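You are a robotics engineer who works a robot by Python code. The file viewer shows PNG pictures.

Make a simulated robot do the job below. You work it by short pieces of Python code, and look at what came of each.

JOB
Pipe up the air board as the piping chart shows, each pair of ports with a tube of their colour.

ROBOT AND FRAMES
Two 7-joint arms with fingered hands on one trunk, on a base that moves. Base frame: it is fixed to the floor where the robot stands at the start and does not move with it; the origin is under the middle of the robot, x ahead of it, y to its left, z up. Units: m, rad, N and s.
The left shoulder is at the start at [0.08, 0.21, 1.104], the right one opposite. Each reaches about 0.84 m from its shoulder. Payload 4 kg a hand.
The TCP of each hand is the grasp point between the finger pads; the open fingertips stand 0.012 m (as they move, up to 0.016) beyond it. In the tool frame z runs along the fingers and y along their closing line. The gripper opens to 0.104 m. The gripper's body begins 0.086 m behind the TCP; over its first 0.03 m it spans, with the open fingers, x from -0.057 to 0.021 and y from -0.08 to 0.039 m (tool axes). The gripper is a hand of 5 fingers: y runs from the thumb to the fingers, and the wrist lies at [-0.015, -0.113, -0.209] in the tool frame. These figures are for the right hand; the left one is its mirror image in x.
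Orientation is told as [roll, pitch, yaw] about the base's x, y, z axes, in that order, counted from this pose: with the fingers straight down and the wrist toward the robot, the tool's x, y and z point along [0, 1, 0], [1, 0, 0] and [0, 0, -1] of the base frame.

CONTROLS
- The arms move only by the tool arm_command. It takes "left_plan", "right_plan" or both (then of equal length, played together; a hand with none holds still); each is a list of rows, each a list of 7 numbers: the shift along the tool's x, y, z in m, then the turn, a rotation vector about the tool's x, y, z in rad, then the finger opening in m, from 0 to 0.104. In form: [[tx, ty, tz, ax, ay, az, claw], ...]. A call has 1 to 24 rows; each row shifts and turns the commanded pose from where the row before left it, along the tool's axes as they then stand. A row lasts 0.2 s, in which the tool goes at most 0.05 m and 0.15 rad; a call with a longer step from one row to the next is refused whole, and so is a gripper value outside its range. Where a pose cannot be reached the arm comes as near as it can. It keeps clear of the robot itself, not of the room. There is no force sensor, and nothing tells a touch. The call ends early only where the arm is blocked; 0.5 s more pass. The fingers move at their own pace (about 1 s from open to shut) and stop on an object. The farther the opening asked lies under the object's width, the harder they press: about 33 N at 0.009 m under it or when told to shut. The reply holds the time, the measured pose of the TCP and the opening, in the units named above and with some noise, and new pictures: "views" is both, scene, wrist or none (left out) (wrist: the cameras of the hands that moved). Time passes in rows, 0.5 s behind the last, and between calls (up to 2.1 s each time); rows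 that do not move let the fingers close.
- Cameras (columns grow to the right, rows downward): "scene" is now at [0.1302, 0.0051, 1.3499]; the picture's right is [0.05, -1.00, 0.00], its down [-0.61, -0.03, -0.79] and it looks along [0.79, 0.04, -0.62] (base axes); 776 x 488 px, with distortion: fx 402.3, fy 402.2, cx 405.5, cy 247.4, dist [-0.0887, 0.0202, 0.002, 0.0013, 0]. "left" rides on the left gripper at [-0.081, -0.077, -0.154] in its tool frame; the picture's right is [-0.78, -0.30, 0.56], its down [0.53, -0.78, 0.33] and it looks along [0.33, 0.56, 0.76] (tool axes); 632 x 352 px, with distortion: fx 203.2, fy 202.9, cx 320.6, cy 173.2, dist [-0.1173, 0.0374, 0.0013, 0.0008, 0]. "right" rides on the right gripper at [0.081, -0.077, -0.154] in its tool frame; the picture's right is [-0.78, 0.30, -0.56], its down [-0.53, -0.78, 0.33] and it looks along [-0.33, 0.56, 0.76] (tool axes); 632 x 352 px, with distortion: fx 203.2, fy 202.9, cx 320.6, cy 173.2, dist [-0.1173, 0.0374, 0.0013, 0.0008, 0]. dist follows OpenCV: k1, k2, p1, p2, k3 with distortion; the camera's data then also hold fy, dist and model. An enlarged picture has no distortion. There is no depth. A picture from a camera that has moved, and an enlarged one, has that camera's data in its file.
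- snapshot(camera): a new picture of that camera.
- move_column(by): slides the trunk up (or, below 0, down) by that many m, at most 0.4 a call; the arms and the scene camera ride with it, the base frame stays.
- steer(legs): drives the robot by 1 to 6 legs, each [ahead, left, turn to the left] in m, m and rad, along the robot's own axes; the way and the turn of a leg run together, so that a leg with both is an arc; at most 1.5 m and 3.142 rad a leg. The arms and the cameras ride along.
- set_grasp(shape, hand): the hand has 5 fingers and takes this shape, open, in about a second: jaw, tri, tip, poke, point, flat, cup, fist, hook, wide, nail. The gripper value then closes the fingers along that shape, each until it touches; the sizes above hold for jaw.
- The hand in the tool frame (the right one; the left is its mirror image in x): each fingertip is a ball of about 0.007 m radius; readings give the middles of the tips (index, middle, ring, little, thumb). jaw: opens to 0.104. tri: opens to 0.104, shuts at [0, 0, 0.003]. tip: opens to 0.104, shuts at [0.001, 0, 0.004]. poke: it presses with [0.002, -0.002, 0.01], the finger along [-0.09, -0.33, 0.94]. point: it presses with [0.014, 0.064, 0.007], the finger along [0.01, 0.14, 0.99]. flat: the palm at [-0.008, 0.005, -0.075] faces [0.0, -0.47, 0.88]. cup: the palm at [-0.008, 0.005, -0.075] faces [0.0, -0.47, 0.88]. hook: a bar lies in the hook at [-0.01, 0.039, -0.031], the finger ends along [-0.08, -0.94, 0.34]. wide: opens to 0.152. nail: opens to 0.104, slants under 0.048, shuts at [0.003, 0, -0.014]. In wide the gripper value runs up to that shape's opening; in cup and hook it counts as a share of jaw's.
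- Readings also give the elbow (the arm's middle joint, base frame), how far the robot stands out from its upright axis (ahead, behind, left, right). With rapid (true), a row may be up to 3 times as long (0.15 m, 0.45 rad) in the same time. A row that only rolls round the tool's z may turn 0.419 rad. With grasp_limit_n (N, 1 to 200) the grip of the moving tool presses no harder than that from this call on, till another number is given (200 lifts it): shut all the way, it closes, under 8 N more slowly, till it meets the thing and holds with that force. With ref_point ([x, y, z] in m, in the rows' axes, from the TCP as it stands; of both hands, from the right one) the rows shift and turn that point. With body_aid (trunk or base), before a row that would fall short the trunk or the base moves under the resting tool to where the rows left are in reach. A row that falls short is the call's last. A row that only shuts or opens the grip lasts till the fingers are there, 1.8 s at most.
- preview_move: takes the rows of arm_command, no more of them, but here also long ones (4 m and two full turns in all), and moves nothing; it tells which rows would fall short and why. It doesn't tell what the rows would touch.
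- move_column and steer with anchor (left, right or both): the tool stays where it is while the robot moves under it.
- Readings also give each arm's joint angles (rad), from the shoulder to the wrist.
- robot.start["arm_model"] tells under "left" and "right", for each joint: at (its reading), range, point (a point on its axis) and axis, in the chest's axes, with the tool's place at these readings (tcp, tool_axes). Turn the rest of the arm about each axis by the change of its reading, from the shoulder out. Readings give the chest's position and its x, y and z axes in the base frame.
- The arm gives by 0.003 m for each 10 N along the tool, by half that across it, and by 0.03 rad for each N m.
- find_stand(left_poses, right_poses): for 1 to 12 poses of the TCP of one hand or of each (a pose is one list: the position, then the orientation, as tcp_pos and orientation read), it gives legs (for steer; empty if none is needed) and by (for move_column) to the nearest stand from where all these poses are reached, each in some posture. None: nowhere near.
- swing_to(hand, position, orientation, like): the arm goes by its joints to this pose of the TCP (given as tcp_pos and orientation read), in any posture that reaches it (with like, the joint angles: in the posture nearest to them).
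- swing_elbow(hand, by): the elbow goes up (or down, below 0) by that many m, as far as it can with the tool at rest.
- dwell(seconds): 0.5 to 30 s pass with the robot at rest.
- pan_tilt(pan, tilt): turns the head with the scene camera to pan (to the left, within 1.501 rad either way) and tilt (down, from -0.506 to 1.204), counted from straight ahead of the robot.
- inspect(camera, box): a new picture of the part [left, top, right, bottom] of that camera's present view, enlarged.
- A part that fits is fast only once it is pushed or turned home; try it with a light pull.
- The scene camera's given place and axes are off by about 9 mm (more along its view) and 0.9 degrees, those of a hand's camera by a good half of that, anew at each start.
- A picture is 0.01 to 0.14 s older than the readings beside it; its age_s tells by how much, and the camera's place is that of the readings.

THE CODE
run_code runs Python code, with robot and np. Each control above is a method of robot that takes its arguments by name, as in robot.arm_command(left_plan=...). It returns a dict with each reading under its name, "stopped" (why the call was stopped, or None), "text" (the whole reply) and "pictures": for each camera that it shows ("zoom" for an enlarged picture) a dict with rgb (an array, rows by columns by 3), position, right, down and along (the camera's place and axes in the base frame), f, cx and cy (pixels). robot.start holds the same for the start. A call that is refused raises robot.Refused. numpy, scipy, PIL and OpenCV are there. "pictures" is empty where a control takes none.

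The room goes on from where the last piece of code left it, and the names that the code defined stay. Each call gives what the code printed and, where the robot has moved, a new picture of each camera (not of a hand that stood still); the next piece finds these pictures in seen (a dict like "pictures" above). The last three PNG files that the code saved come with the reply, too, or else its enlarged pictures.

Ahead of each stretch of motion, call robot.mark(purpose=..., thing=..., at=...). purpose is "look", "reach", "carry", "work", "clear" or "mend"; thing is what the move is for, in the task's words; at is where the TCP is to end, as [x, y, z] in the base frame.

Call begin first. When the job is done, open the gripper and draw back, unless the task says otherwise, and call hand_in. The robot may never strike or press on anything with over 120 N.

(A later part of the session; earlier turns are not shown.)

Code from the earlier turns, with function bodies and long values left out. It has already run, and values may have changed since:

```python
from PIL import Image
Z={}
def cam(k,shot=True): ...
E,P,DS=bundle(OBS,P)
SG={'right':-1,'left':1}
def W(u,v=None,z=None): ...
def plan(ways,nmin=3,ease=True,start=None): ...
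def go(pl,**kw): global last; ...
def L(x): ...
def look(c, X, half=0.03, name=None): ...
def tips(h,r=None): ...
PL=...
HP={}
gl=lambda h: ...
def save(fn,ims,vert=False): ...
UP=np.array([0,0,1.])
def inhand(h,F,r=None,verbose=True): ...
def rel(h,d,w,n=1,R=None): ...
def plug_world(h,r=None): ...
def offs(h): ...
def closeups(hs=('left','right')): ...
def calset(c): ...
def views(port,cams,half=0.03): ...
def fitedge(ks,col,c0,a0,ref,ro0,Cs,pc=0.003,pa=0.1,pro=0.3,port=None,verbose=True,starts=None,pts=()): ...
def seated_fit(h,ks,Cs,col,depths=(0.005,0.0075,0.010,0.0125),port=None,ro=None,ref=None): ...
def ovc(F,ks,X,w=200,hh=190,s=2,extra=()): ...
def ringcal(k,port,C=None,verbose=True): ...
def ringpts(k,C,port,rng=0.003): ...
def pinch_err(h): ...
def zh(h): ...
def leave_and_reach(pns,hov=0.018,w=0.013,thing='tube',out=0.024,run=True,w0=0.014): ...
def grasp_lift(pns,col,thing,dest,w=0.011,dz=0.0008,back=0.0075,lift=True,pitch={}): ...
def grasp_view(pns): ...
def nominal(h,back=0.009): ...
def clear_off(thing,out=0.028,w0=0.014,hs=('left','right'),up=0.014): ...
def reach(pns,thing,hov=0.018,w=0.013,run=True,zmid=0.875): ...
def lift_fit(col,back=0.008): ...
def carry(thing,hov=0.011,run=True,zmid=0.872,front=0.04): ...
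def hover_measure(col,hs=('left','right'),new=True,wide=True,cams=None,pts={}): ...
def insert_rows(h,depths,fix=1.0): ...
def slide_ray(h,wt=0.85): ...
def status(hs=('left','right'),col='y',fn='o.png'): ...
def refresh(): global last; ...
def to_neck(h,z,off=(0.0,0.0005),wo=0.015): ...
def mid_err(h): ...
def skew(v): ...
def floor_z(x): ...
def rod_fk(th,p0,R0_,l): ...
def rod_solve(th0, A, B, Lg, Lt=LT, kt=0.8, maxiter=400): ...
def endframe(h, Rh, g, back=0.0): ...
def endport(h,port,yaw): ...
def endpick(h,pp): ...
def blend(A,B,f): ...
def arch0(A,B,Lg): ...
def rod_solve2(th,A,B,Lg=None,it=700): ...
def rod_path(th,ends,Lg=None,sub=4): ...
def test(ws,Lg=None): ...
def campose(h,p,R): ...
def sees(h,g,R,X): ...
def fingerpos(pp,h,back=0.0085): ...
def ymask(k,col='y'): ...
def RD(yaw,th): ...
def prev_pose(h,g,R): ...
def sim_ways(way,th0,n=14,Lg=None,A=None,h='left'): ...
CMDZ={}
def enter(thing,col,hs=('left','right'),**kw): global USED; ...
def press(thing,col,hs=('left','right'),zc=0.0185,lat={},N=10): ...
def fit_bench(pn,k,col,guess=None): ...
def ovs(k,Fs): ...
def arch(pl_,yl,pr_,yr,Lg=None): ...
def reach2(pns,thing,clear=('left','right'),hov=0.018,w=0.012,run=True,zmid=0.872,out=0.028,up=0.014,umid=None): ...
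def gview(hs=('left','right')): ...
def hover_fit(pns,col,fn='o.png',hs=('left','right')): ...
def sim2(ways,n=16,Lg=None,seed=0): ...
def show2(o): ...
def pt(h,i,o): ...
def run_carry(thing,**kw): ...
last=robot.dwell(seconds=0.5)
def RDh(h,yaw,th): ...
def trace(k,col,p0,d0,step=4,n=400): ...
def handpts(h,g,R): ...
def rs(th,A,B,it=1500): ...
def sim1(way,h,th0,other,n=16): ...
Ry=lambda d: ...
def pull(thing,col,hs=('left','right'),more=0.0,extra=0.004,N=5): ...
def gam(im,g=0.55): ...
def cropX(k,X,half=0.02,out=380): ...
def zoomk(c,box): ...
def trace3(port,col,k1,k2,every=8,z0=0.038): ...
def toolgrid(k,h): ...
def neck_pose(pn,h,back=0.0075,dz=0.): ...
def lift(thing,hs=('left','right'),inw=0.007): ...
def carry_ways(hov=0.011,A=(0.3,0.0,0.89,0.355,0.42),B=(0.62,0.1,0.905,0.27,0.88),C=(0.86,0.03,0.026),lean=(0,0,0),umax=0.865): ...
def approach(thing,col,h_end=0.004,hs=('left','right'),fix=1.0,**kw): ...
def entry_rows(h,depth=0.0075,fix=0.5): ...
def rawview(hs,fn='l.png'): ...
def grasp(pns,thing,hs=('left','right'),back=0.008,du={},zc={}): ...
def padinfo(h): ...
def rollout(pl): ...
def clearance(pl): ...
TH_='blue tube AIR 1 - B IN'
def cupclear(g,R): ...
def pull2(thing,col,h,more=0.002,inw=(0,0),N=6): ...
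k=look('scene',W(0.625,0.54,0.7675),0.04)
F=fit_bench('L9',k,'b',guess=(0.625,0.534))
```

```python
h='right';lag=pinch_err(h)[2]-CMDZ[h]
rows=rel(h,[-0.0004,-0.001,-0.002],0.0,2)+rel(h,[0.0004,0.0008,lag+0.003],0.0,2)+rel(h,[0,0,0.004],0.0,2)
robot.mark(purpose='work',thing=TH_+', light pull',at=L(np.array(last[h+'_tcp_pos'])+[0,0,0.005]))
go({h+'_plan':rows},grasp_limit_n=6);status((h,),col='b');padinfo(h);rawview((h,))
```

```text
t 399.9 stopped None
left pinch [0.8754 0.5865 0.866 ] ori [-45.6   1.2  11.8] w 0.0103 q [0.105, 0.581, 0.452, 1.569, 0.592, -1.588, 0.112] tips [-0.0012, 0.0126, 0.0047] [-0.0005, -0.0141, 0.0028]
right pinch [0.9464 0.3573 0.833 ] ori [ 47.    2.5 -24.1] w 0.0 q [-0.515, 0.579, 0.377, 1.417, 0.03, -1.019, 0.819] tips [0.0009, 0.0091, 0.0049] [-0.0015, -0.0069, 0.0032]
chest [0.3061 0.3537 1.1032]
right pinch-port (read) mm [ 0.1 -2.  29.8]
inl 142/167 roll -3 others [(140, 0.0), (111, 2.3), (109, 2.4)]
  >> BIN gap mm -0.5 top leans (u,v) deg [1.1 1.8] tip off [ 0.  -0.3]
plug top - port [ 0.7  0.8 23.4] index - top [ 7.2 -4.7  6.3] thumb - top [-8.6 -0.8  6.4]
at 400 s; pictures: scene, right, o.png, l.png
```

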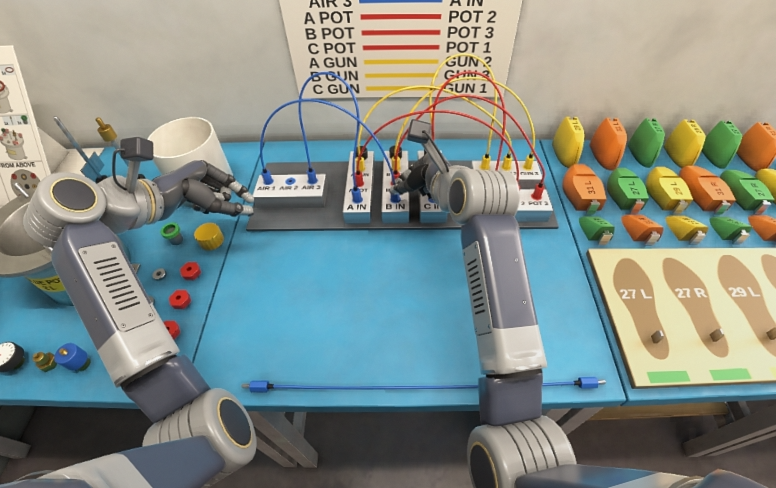

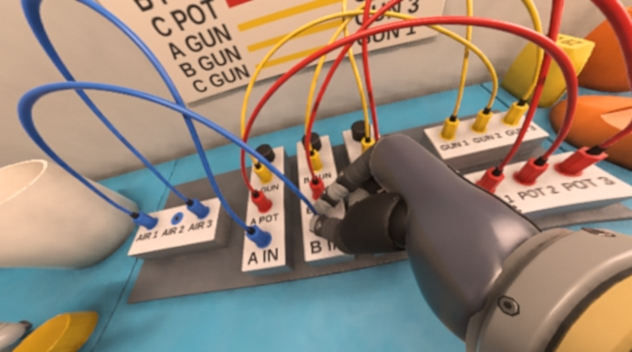

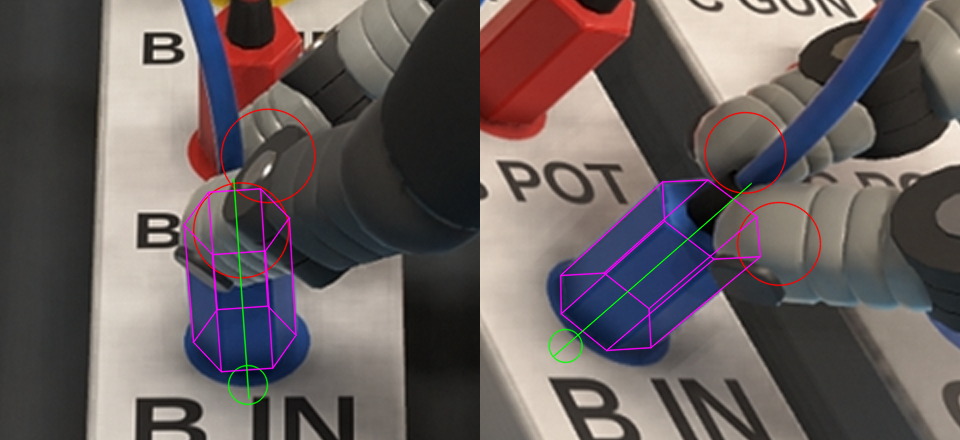

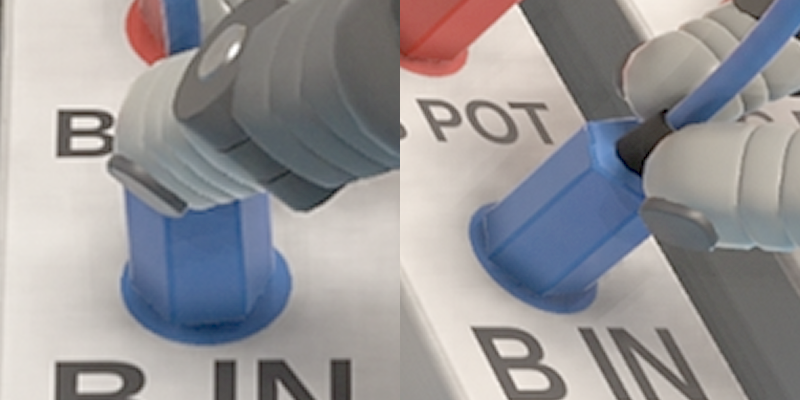

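```python
PNS={'left':'L9','right':'R9'};TH_='blue tube AIR 2 - C IN'
PL['L9'][0]=0.6235
pl=reach2(PNS,TH_,clear=('right',),w=0.011,umid=0.82,run=False);clearance(pl)
for h in ('left','right'):
    print(h,[tuple((v*100).round().astype(int).tolist()) for v in [handpts(h,*a)['wrist'][0] for a in rollout(pl)[h][::3]]])
```

```text
23
every row is in reach

hands clear cm [25, 24, 24, 23, 22, 22, 21, 20, 18, 17, 15, 13, 11, 9, 8, 7, 6, 4, 4, 3, 3, 3, 3]
left pinch [(87, 59, 87), (85, 58, 87), (81, 58, 86), (77, 57, 86), (72, 56, 86), (68, 55, 84), (65, 54, 81), (62, 53, 79)]
right pinch [(95, 36, 83), (95, 35, 83), (93, 33, 85), (88, 28, 86), (79, 22, 87), (72, 17, 87), (66, 13, 82), (63, 11, 79)]
left [(73, 72, 101), (71, 70, 103), (68, 65, 105), (64, 59, 107), (60, 54, 107), (57, 48, 104), (53, 42, 99), (51, 39, 95)]
right [(78, 25, 97), (78, 25, 97), (77, 23, 100), (73, 21, 104), (66, 22, 107), (60, 23, 107), (54, 24, 100), (51, 25, 95)]
at 400 s; pictures: scene
```

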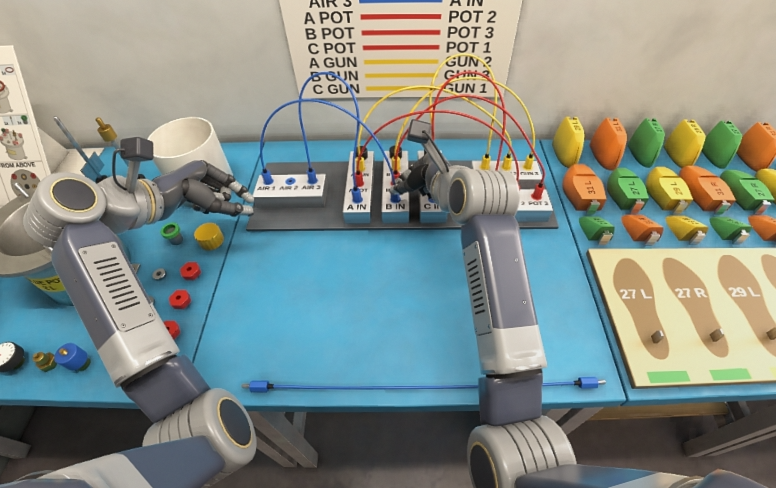

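```python
r=reach2(PNS,TH_,clear=('right',),w=0.011,umid=0.82)
if 'left_plan' not in r: hover_fit(PNS,'b')
kb=look('scene',[P['AIR1'],P['CIN']+[0,0,0.02]],0.03);Image.fromarray(Z[kb]['rgb']).save('b.png')
```

```text
23
every row is in reach

t 405.5 stopped None
left pinch [0.6234 0.5299 0.7855] ori [43.9 -1.  -0.1] w 0.0103 q [-0.464, -0.131, -0.445, 2.105, -1.086, -1.831, 0.243] tips [-0.0012, 0.0126, 0.0047] [-0.0005, -0.0141, 0.0028]
right pinch [0.6219 0.1101 0.7873] ori [-43.5  -1.   -0.6] w 0.0131 q [-0.524, -0.318, -0.138, 2.25, -0.99, -1.628, 0.176] tips [0.0003, 0.0134, 0.0042] [-0.0002, -0.014, 0.0032]
chest [0.3036 0.353  1.1029]
inl 72/77 roll -7 others [(66, 0.0), (66, 0.0), (66, 0.0)]
inl 57/59 roll -3 others [(49, 0.2), (49, 1.4), (49, 1.3)]
L9 [0.6234 0.5336 0.7672 0.0054] scene [0.623  0.5336 0.7675] slide 1.006
inl 76/78 roll -4 others [(71, 0.0), (70, 0.0), (68, 0.0)]
inl 34/46 roll 2 others [(32, 0.0), (32, 0.0), (32, 0.0)]
R9 [ 0.6241  0.1016  0.768  -0.0007] scene [0.6235 0.1016 0.7675] slide 0.999
at 406 s; pictures: scene, right, left, o.png, b.png
```

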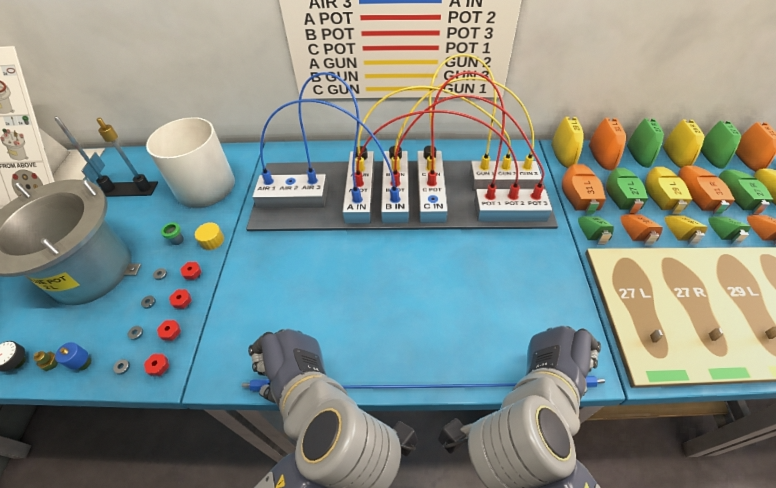

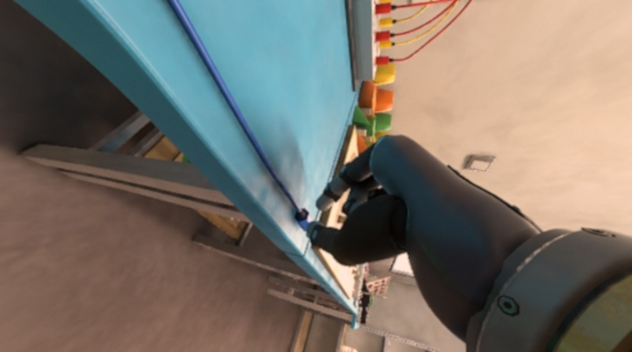

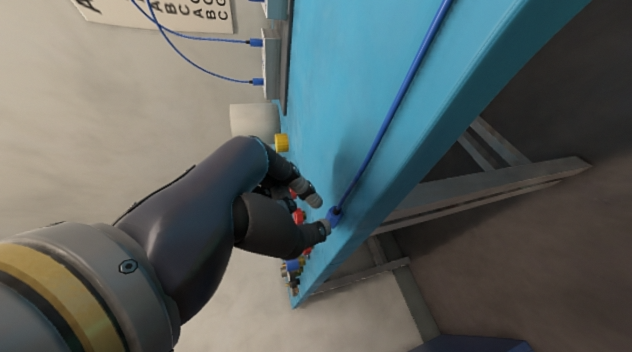

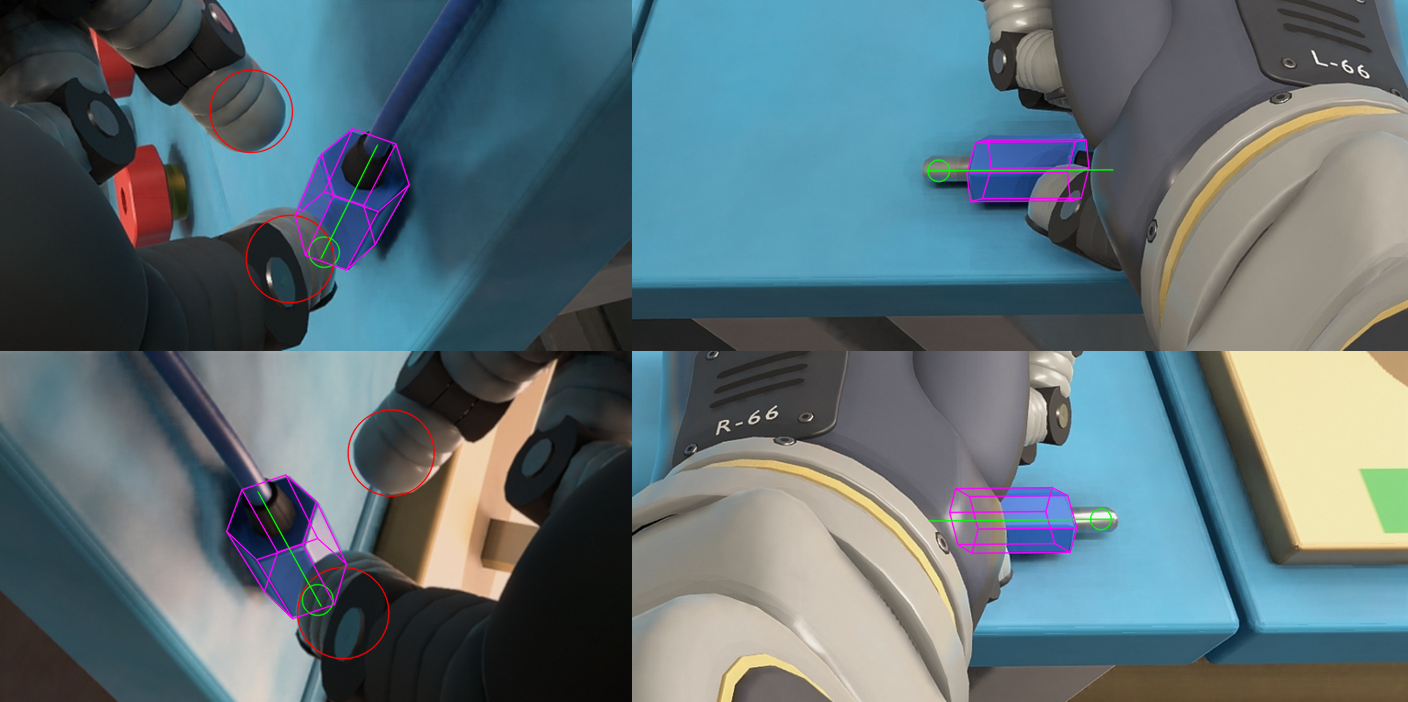

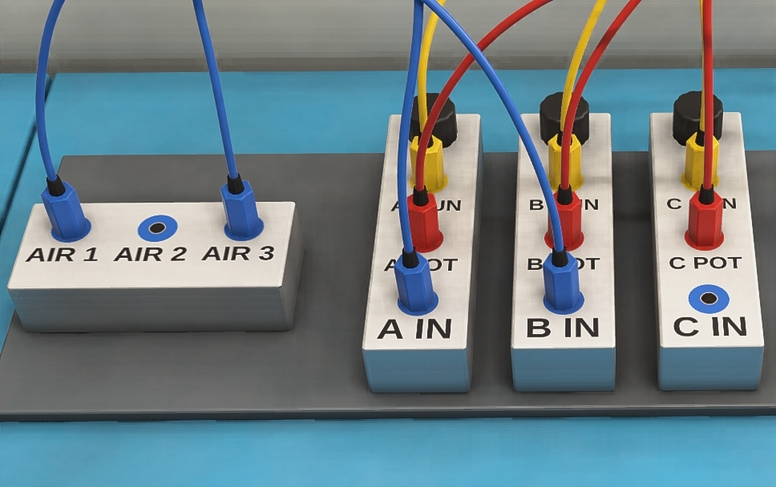

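```python
PL['R9'][0]=0.6238
grasp(PNS,TH_)
```

```text
t 407.7 stopped None
left pinch [0.6236 0.5239 0.7697] ori [44.1 -1.1 -0.2] w 0.0 q [-0.464, -0.147, -0.447, 2.054, -1.08, -1.799, 0.3] tips [-0.0017, 0.0056, 0.0048] [-0.0001, -0.0098, 0.0038]
right pinch [0.6243 0.1105 0.7692] ori [-44.   -1.    0.1] w 0.0001 q [-0.524, -0.347, -0.131, 2.197, -0.991, -1.569, 0.23] tips [0.0024, 0.0064, 0.0048] [0.0005, -0.009, 0.0029]
chest [0.3035 0.3531 1.1029]
left off target mm [ 0.3 -1.7  1.9] tips apart 15.5 w 0.0
right off target mm [0.5 0.9 1.3] tips apart 15.6 w 0.0001
at 408 s; pictures: scene, right, left, o.png
```

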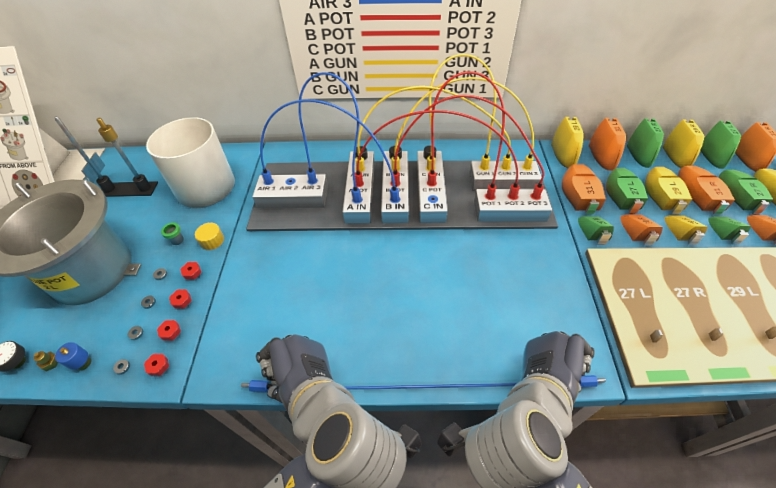

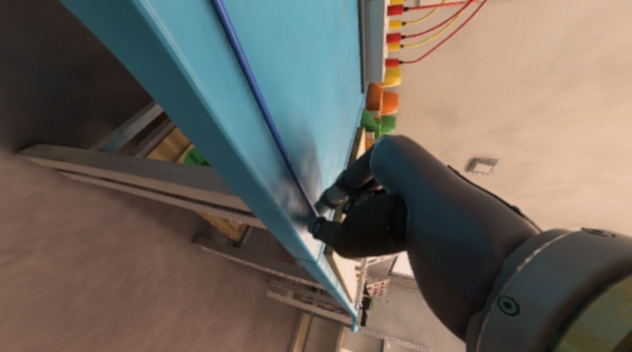

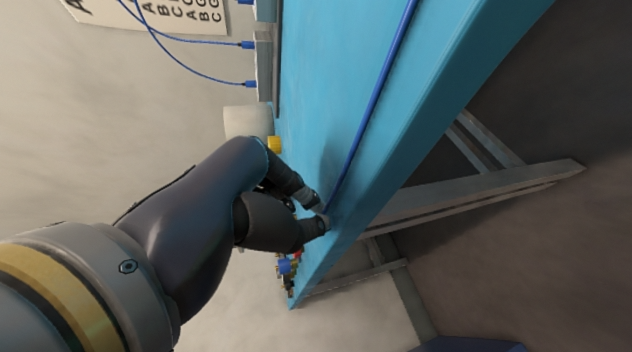

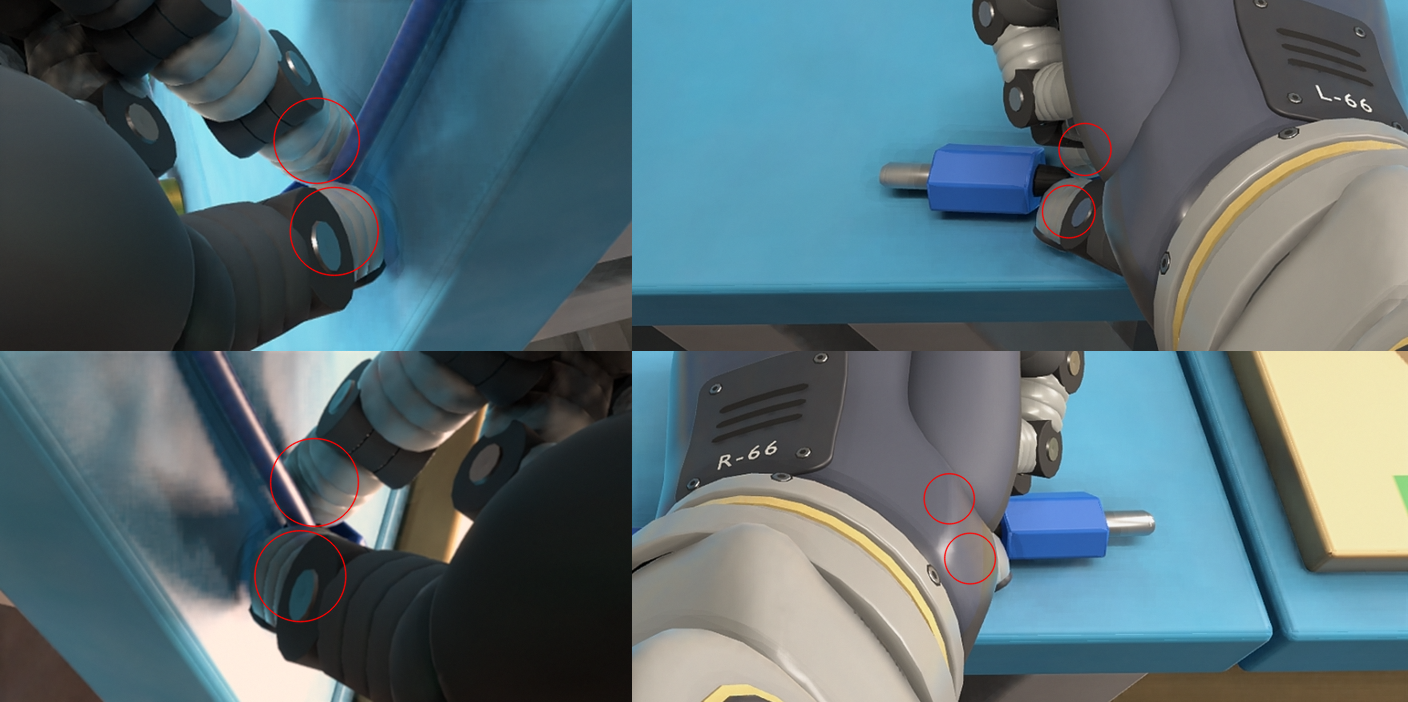

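```python
hs=('left','right');inw=0.007
pl={h+'_plan':rel(h,[0.001,-SG[h]*inw*0.12,0.004],0.0)+rel(h,[0.027,-SG[h]*inw*0.88,0.018],0.0,3) for h in hs}
robot.mark(purpose='carry',thing=TH_,at=L(np.array(last['right_tcp_pos'])+W(0.028,0.007,0.022)))
go(pl);gview(hs);print([round(np.linalg.norm(np.subtract(*tips(h)))*1000,1) for h in hs],last['left_gripper_width'],last['right_gripper_width'])
nominal('left',0.0075);nominal('right',0.0065)
TGT={'left':('AIR2',52),'right':('CIN',18)}
kw=dict(A=(0.33,0.22,0.888,0.355,0.42),B=(0.66,0.58,0.905,0.28,0.88),C=(0.88,0.035,0.024),umax=0.87)
ways=carry_ways(**kw);show2(sim2(ways));pl=plan(ways,nmin=16);print(len(pl['left_plan']));clearance(pl)
print([round(cupclear(*a)*100) for a in rollout(pl)['left']])
```

```text
t 409.1 stopped None
left pinch [0.6484 0.5175 0.7908] ori [44.1 -1.  -0.2] w 0.0 q [-0.443, -0.017, -0.433, 2.039, -1.04, -1.847, 0.206] tips [-0.0008, 0.0056, 0.0049] [-0.0001, -0.0088, 0.0043]
right pinch [0.6533 0.1172 0.7899] ori [-44.1  -1.   -0. ] w 0.0001 q [-0.497, -0.197, -0.108, 2.18, -0.956, -1.62, 0.101] tips [0.0016, 0.0055, 0.005] [-0.0005, -0.0094, 0.0041]
chest [0.3037 0.3529 1.1029]
[14.4, 15.1] 0.0 0.0001
   bend   7  11  16  17  17  14   9   6   4   4   4   4   5   6   7   7   7
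   side   6   4   1   1   5   9  10   8   5   3   2   3   4   5   6   6   6
  mid u  70  70  68  71  76  80  83  83  83  84  85  86  89  91  93  95  97
  mid z  76  76  77  79  82  87  93  98 101 102 103 104 103 102 101 100  99
  low z   0   0   0   0   0   0   0   0   0   0   0   0   0  89  88  87  86
 hand u  65  66  67  69  70  72  73  75  78  80  82  85  88  91  93  95  97
 hand z  79  82  84  86  88  89  89  90  90  90  91  91  90  89  88  87  86
   span  40  39  38  38  37  36  34  33  31  30  29  28  27  28  28  27  27
24
hands clear cm [1, 1, 1, 2, 2, 3, 4, 5, 7, 9, 11, 13, 15, 17, 18, 19, 21, 22, 22, 22, 22, 22, 22, 22]
left pinch [(65, 52, 79), (66, 52, 83), (70, 53, 87), (75, 54, 89), (80, 54, 90), (87, 54, 90), (96, 55, 88), (99, 56, 86)]
right pinch [(65, 12, 79), (67, 13, 83), (70, 16, 87), (74, 20, 89), (79, 24, 90), (84, 27, 90), (91, 28, 88), (94, 29, 86)]
[37, 36, 36, 35, 34, 33, 32, 31, 30, 29, 27, 26, 24, 23, 21, 18, 16, 13, 11, 9, 8, 8, 7, 7]
at 409 s; pictures: scene, right, left, o.png
```

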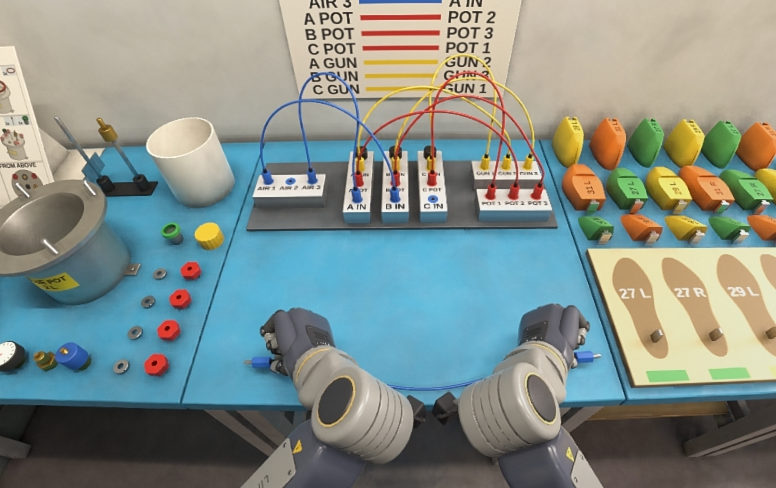

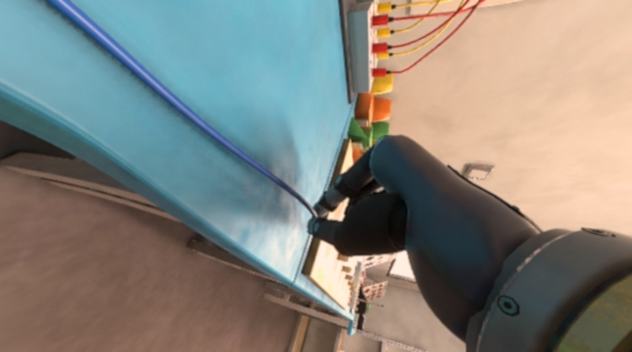

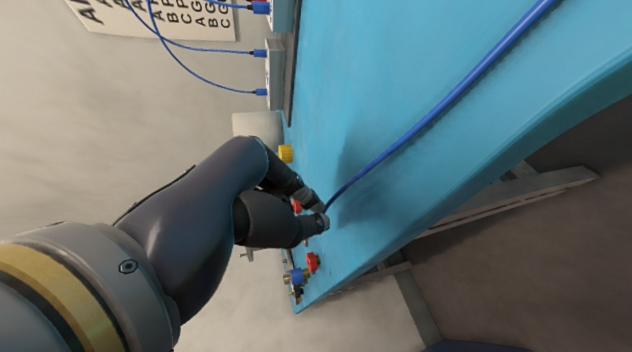

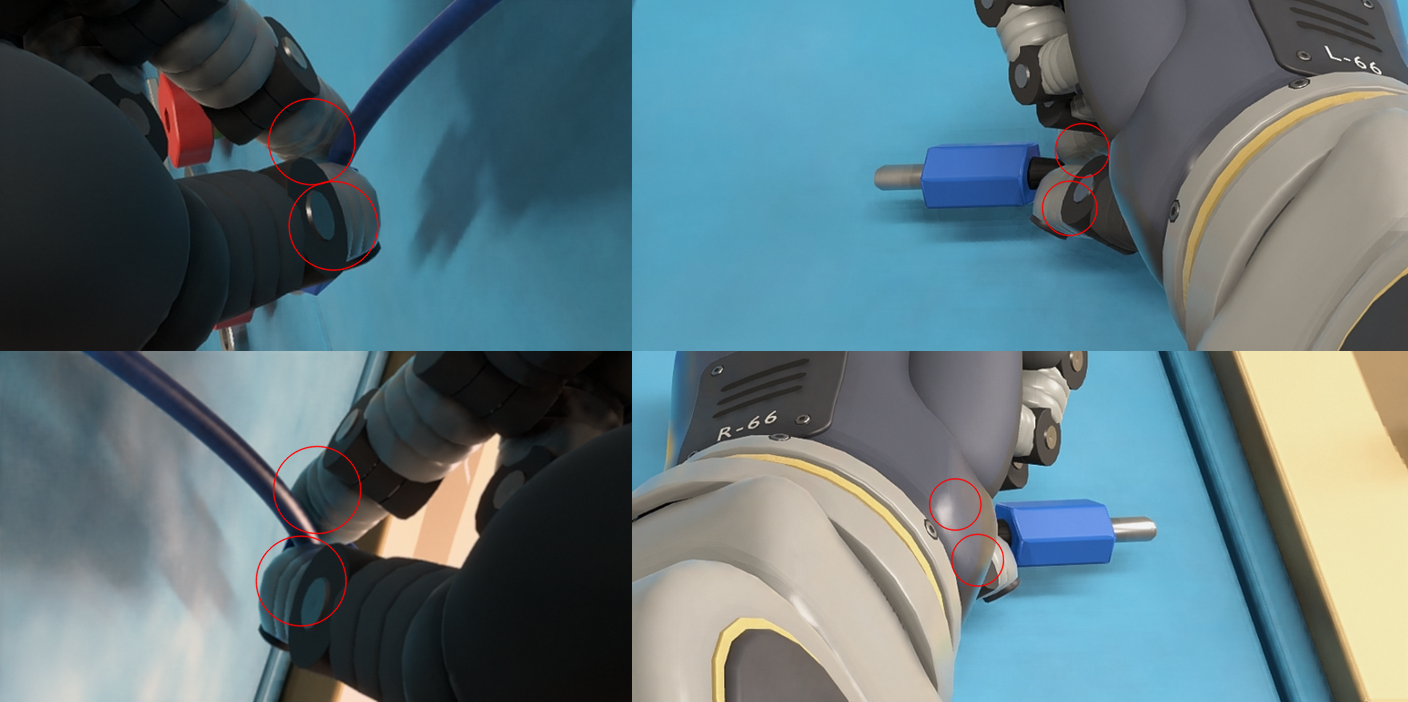

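```python
ims=[]
for h in hs:
    ks=(look('scene',gl(h)+W(0,SG[h]*0.012,0),0.022),look(h,gl(h),0.014))
    ims.append(np.concatenate([gam(cropX(ks[0],gl(h)+W(0,SG[h]*0.01,0),0.026,440)),gam(cropX(ks[1],gl(h),0.016,440))],1))
    c,a=plug_world(h);Cs={k:cam(k) for k in ks}
    st=[[d0,d1,d2,0,0,0] for d0 in (-.002,0,.002) for d1 in (-.002,0,.002) for d2 in (0,)]
    F=fitedge(ks[:1],'b',c,a,UP,0.,Cs,pc=np.array([0.003,0.003,0.0015]),pa=np.array([0.08,0.05]),pro=0.05,starts=st)
    keep=HP[h];inhand(h,F);HP[h]=keep
r=robot.snapshot(camera='left');print({k:r[k] for k in r if 'fingertips' in k or 'width' in k})
save('l.png',ims,vert=True)
```

```text
inl 84/89 roll -5 others [(67, 5.0), (59, 7.1), (57, 3.9)]
left pivot 1.1 side -1.4 roll -5 tips (along,up,side) mm [[-13.0, 7.1, 2.7], [-12.6, 8.0, -11.7]]
inl 113/120 roll -7 others [(91, 5.7), (80, 4.7), (58, 6.2)]
right pivot -2.2 side 2.7 roll -7 tips (along,up,side) mm [[-7.5, -4.2, 9.8], [-7.4, -2.1, -5.2]]
{}
at 409 s; pictures: l.png
```

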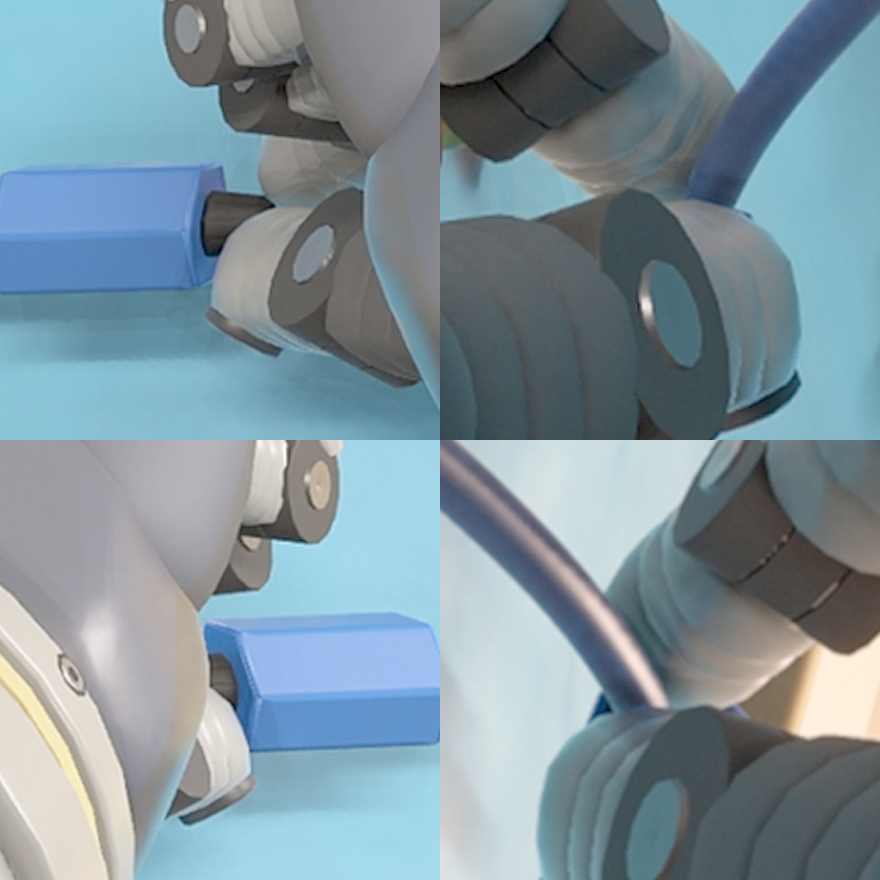

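```python
nominal('left',0.008)
r=run_carry(TH_,**kw)
if r:
    print([round(np.linalg.norm(np.subtract(*tips(h)))*1000,1) for h in ('left','right')])
    CAMS={};hover_measure('b',hs=('left',));rawview(('left',))
```

```text
24
every row is in reach

t 414.3 stopped None
left pinch [0.9995 0.556  0.8558] ori [-45.7   0.   51.7] w 0.0 q [-0.122, 0.618, 0.194, 1.414, -0.171, -1.037, 1.091] tips [-0.0008, 0.0056, 0.0049] [-0.0001, -0.0088, 0.0043]
right pinch [0.9458 0.2878 0.8572] ori [ 46.1  -0.2 -18.1] w 0.0001 q [-0.377, 0.607, 0.463, 1.478, 0.236, -1.169, 0.473] tips [0.0016, 0.0055, 0.005] [0.0006, -0.0089, 0.0043]
chest [0.3055 0.3527 1.1035]
[14.4, 14.5]
s_621 ring pts 70 / 71 shift mm [-0.44 -0.71]
r_622 ring pts 25 / 67 shift mm [-1.03 -1.43]
inl 180/213 roll -4 others [(179, 0.0), (178, 0.0), (178, 0.0)]
left pivot 0.1 side -3.3 roll -4 tips (along,up,side) mm [[-8.4, 2.6, 6.6], [-7.5, 3.5, -7.8]]
  >> left AIR2 tip offset mm [ 1.76 -5.48  8.09] axis tilt deg [-2.3 -2.4]
at 414 s; pictures: scene, right, left, o.png, l.png
```

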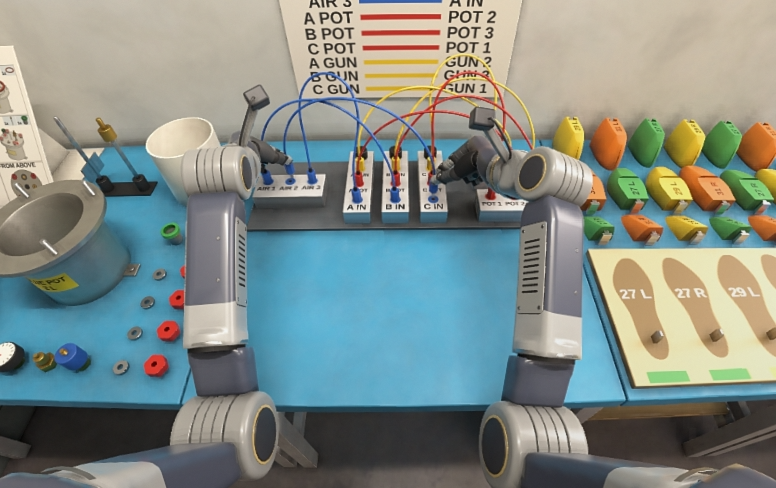

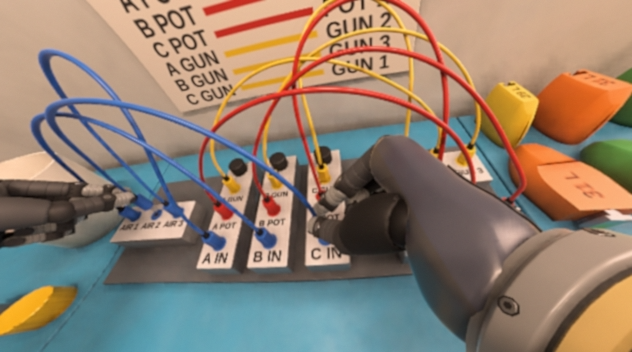

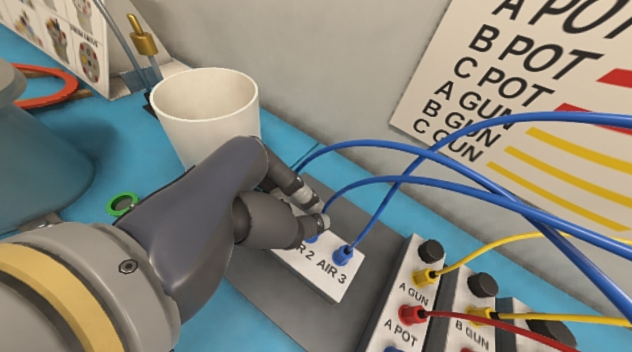

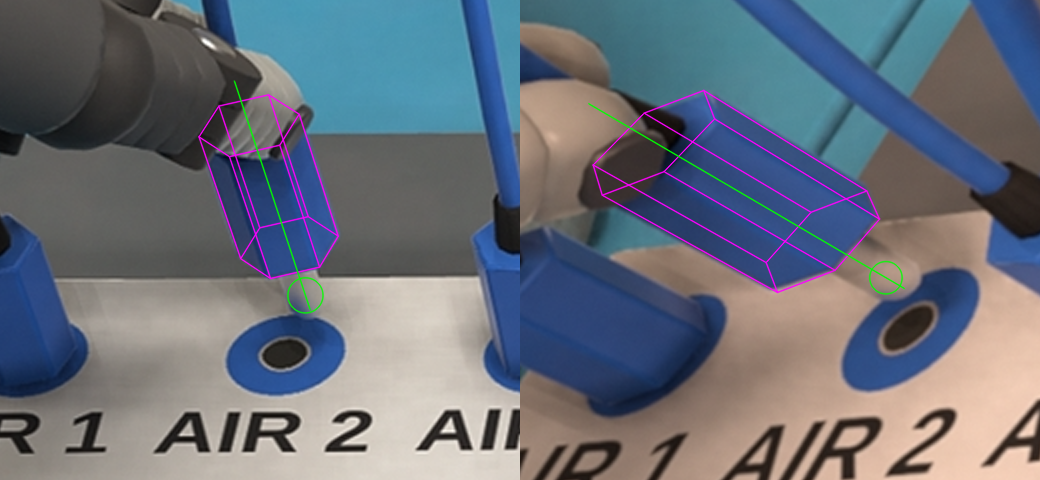

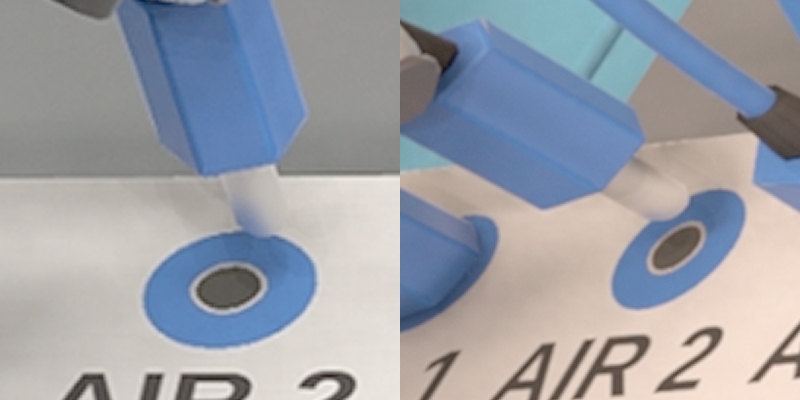

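```python
approach(TH_,'b',h_end=0.004,hs=('left',),fix=1.0); rawview(('left',))
k=look('scene',P['CIN']+[0,0,0.03],0.03);k2=look('right',gl('right'),0.02);save('b.png',[gam(Z[k]['rgb']),gam(Z[k2]['rgb'])])
```

```text
t 415.2 stopped None
left pinch [0.9955 0.5609 0.8531] ori [-46.4  -3.5  51.9] w 0.0 q [-0.124, 0.569, 0.187, 1.44, -0.195, -0.967, 1.091] tips [-0.0008, 0.0056, 0.0049] [-0.0001, -0.0088, 0.0043]
right pinch [0.9459 0.2878 0.8571] ori [ 46.1  -0.2 -18.1] w 0.0001 q [-0.377, 0.607, 0.463, 1.478, 0.236, -1.169, 0.473] tips [0.0016, 0.0055, 0.005] [0.0006, -0.0089, 0.0043]
chest [0.3055 0.3527 1.1035]
s_623 ring pts 67 / 67 shift mm [-0.53 -0.62]
r_624 ring pts 32 / 65 shift mm [-0.98 -0.9 ]
inl 178/203 roll -4 others [(178, 0.0), (177, 0.1), (177, 0.0)]
left pivot -0.2 side -2.3 roll -4 tips (along,up,side) mm [[-9.3, 3.6, 7.7], [-8.6, 4.5, -6.7]]
  >> left AIR2 tip offset mm [0.68 0.31 4.26] axis tilt deg [1.2 0.5]
at 415 s; pictures: scene, left, o.png, l.png, b.png
```

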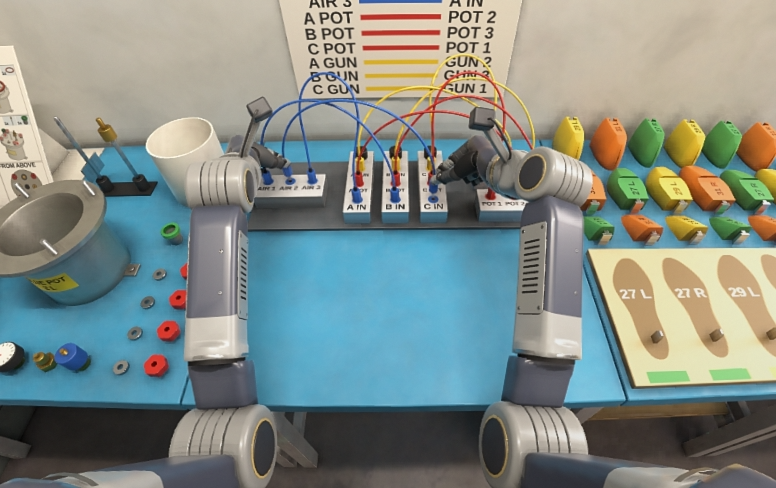

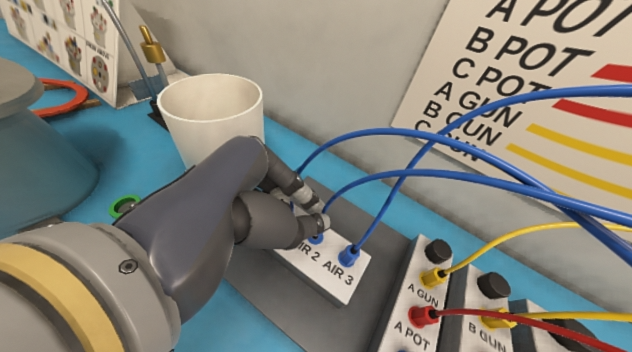

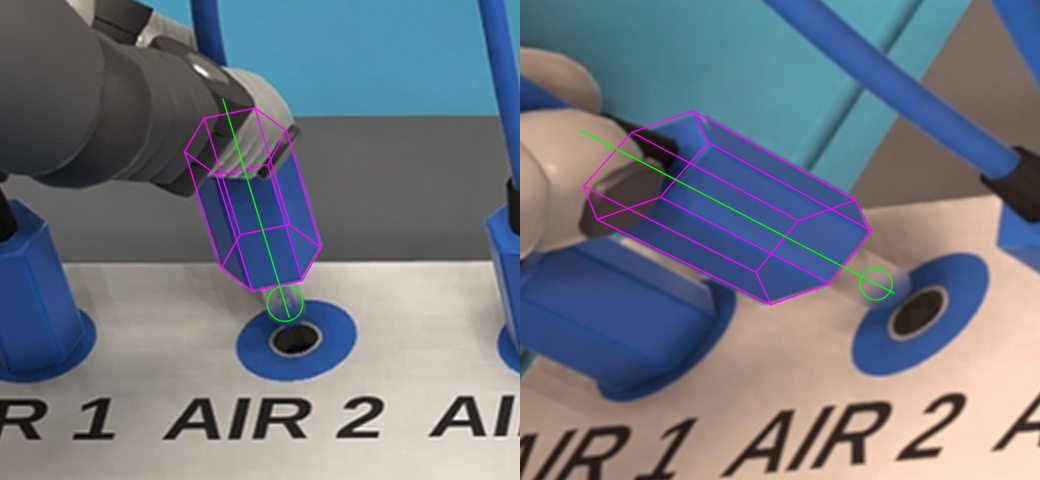

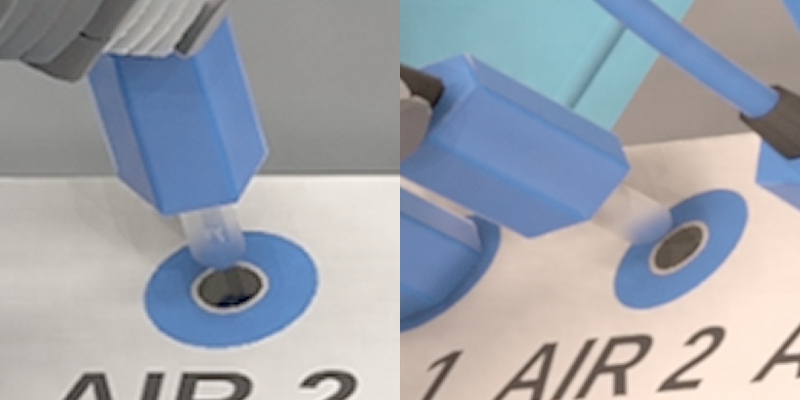

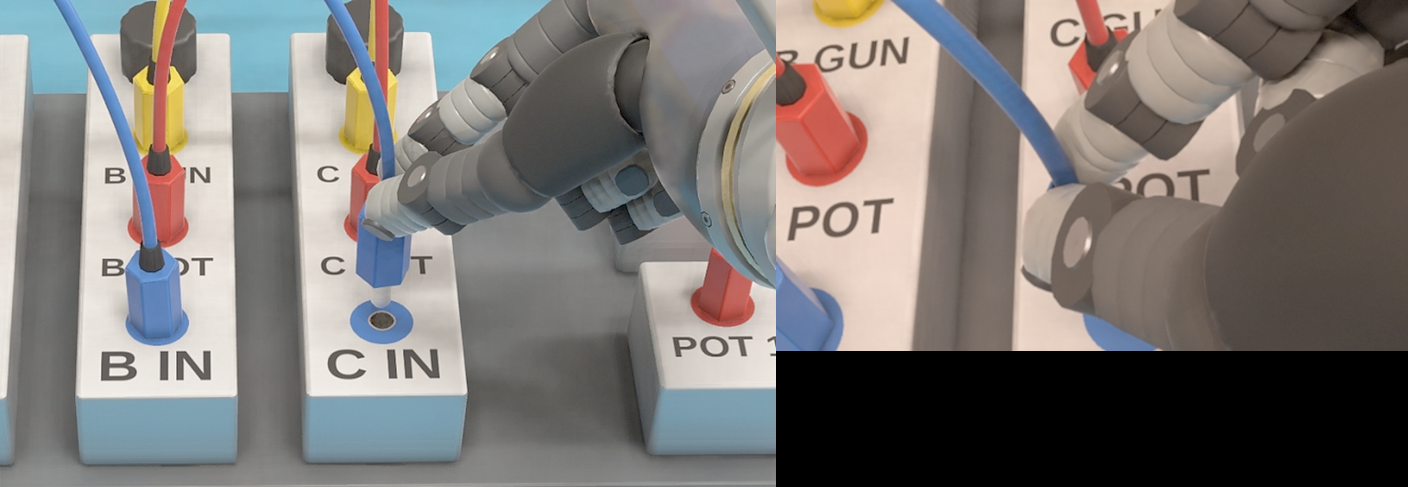

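```python
enter(TH_,'b',('left',),depth=0.0085); padinfo('left'); rawview(('left',))
```

```text
left commanded pinch-port mm [-3.   2.9 37.2] uprighting [0.4 0.2 0. ]
t 416.5 stopped None
left pinch [0.9957 0.56   0.8425] ori [-46.5  -2.9  51.8] w 0.0 q [-0.124, 0.557, 0.19, 1.421, -0.188, -0.946, 1.098] tips [-0.0008, 0.0056, 0.0049] [-0.0001, -0.0088, 0.0043]
right pinch [0.9456 0.2877 0.8571] ori [ 46.1  -0.2 -18.1] w 0.0001 q [-0.377, 0.607, 0.463, 1.477, 0.236, -1.168, 0.473] tips [0.0016, 0.0055, 0.005] [0.0006, -0.0089, 0.0043]
chest [0.305  0.3526 1.1036]
left pinch-port (read) mm [-3.   1.9 39.4]
inl 169/197 roll -4 others [(164, 0.1), (164, 0.0), (163, 0.1)]
  >> AIR2 gap mm 6.4 top leans (u,v) deg [0.6 0.1] tip off [-0.7 -0.7]
plug top - port [-0.3 -0.6 30.4] index - top [2.1 7.8 9.4] thumb - top [-7.5 -2.9  8.6]
at 416 s; pictures: scene, left, o.png, l.png
```

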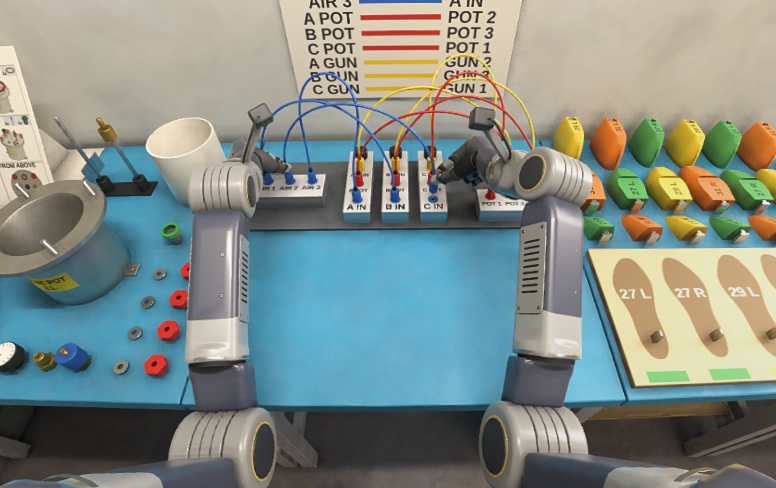

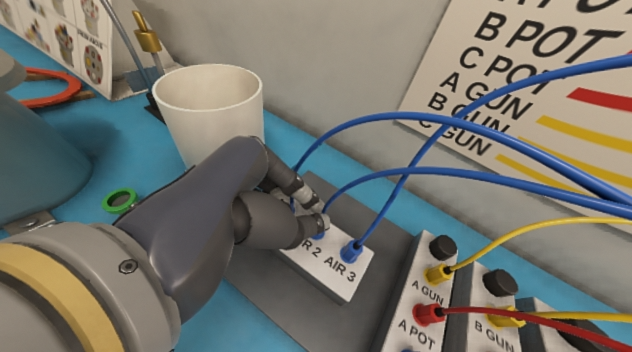

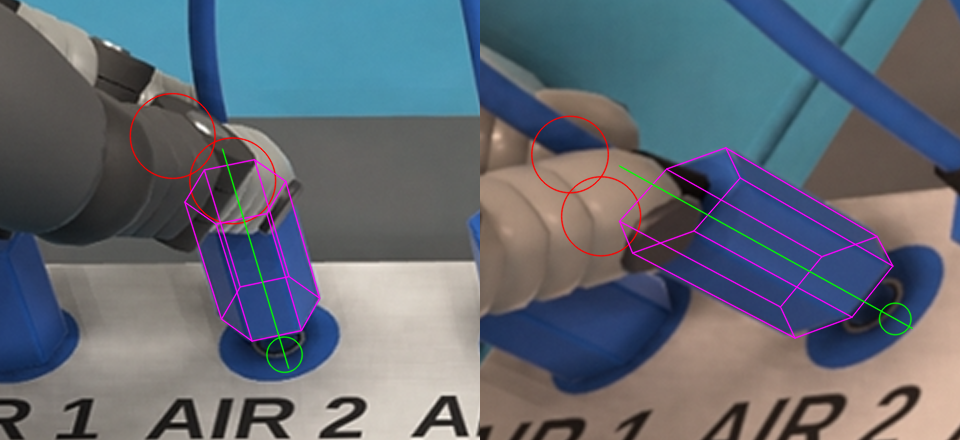

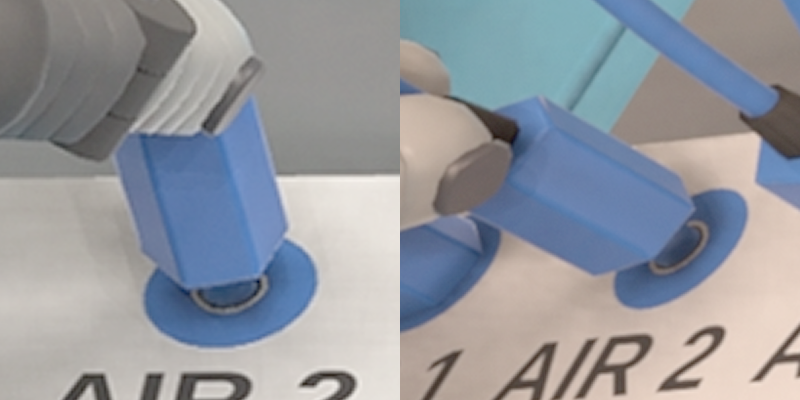

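```python
press(TH_,'b',('left',),zc=0.0165,lat={'left':(-0.0007,0.0002)}); padinfo('left');rawview(('left',))
```

```text
t 417.7 stopped None
left pinch [0.9932 0.5621 0.8284] ori [-47.   -3.3  52.1] w 0.0 q [-0.122, 0.524, 0.194, 1.407, -0.187, -0.888, 1.107] tips [-0.0023, 0.0041, 0.0042] [-0.003, -0.0073, 0.0042]
right pinch [0.9456 0.2887 0.8574] ori [ 46.1  -0.3 -18.1] w 0.0001 q [-0.375, 0.609, 0.463, 1.471, 0.236, -1.166, 0.471] tips [0.0016, 0.0055, 0.005] [0.0006, -0.0089, 0.0043]
chest [0.302  0.3534 1.1032]
left pinch-port (read) mm [-4.6  3.1 27.2]
inl 113/156 roll -2 others [(111, 0.2), (106, 0.4), (104, 0.4)]
  >> AIR2 gap mm 0.2 top leans (u,v) deg [ 1.2 -2.4] tip off [-0.6  0.2]
plug top - port [ 0.1 -1.4 24.2] index - top [-1.4  9.2  3.1] thumb - top [-8.  -0.1  3. ]
at 418 s; pictures: scene, left, o.png, l.png
```

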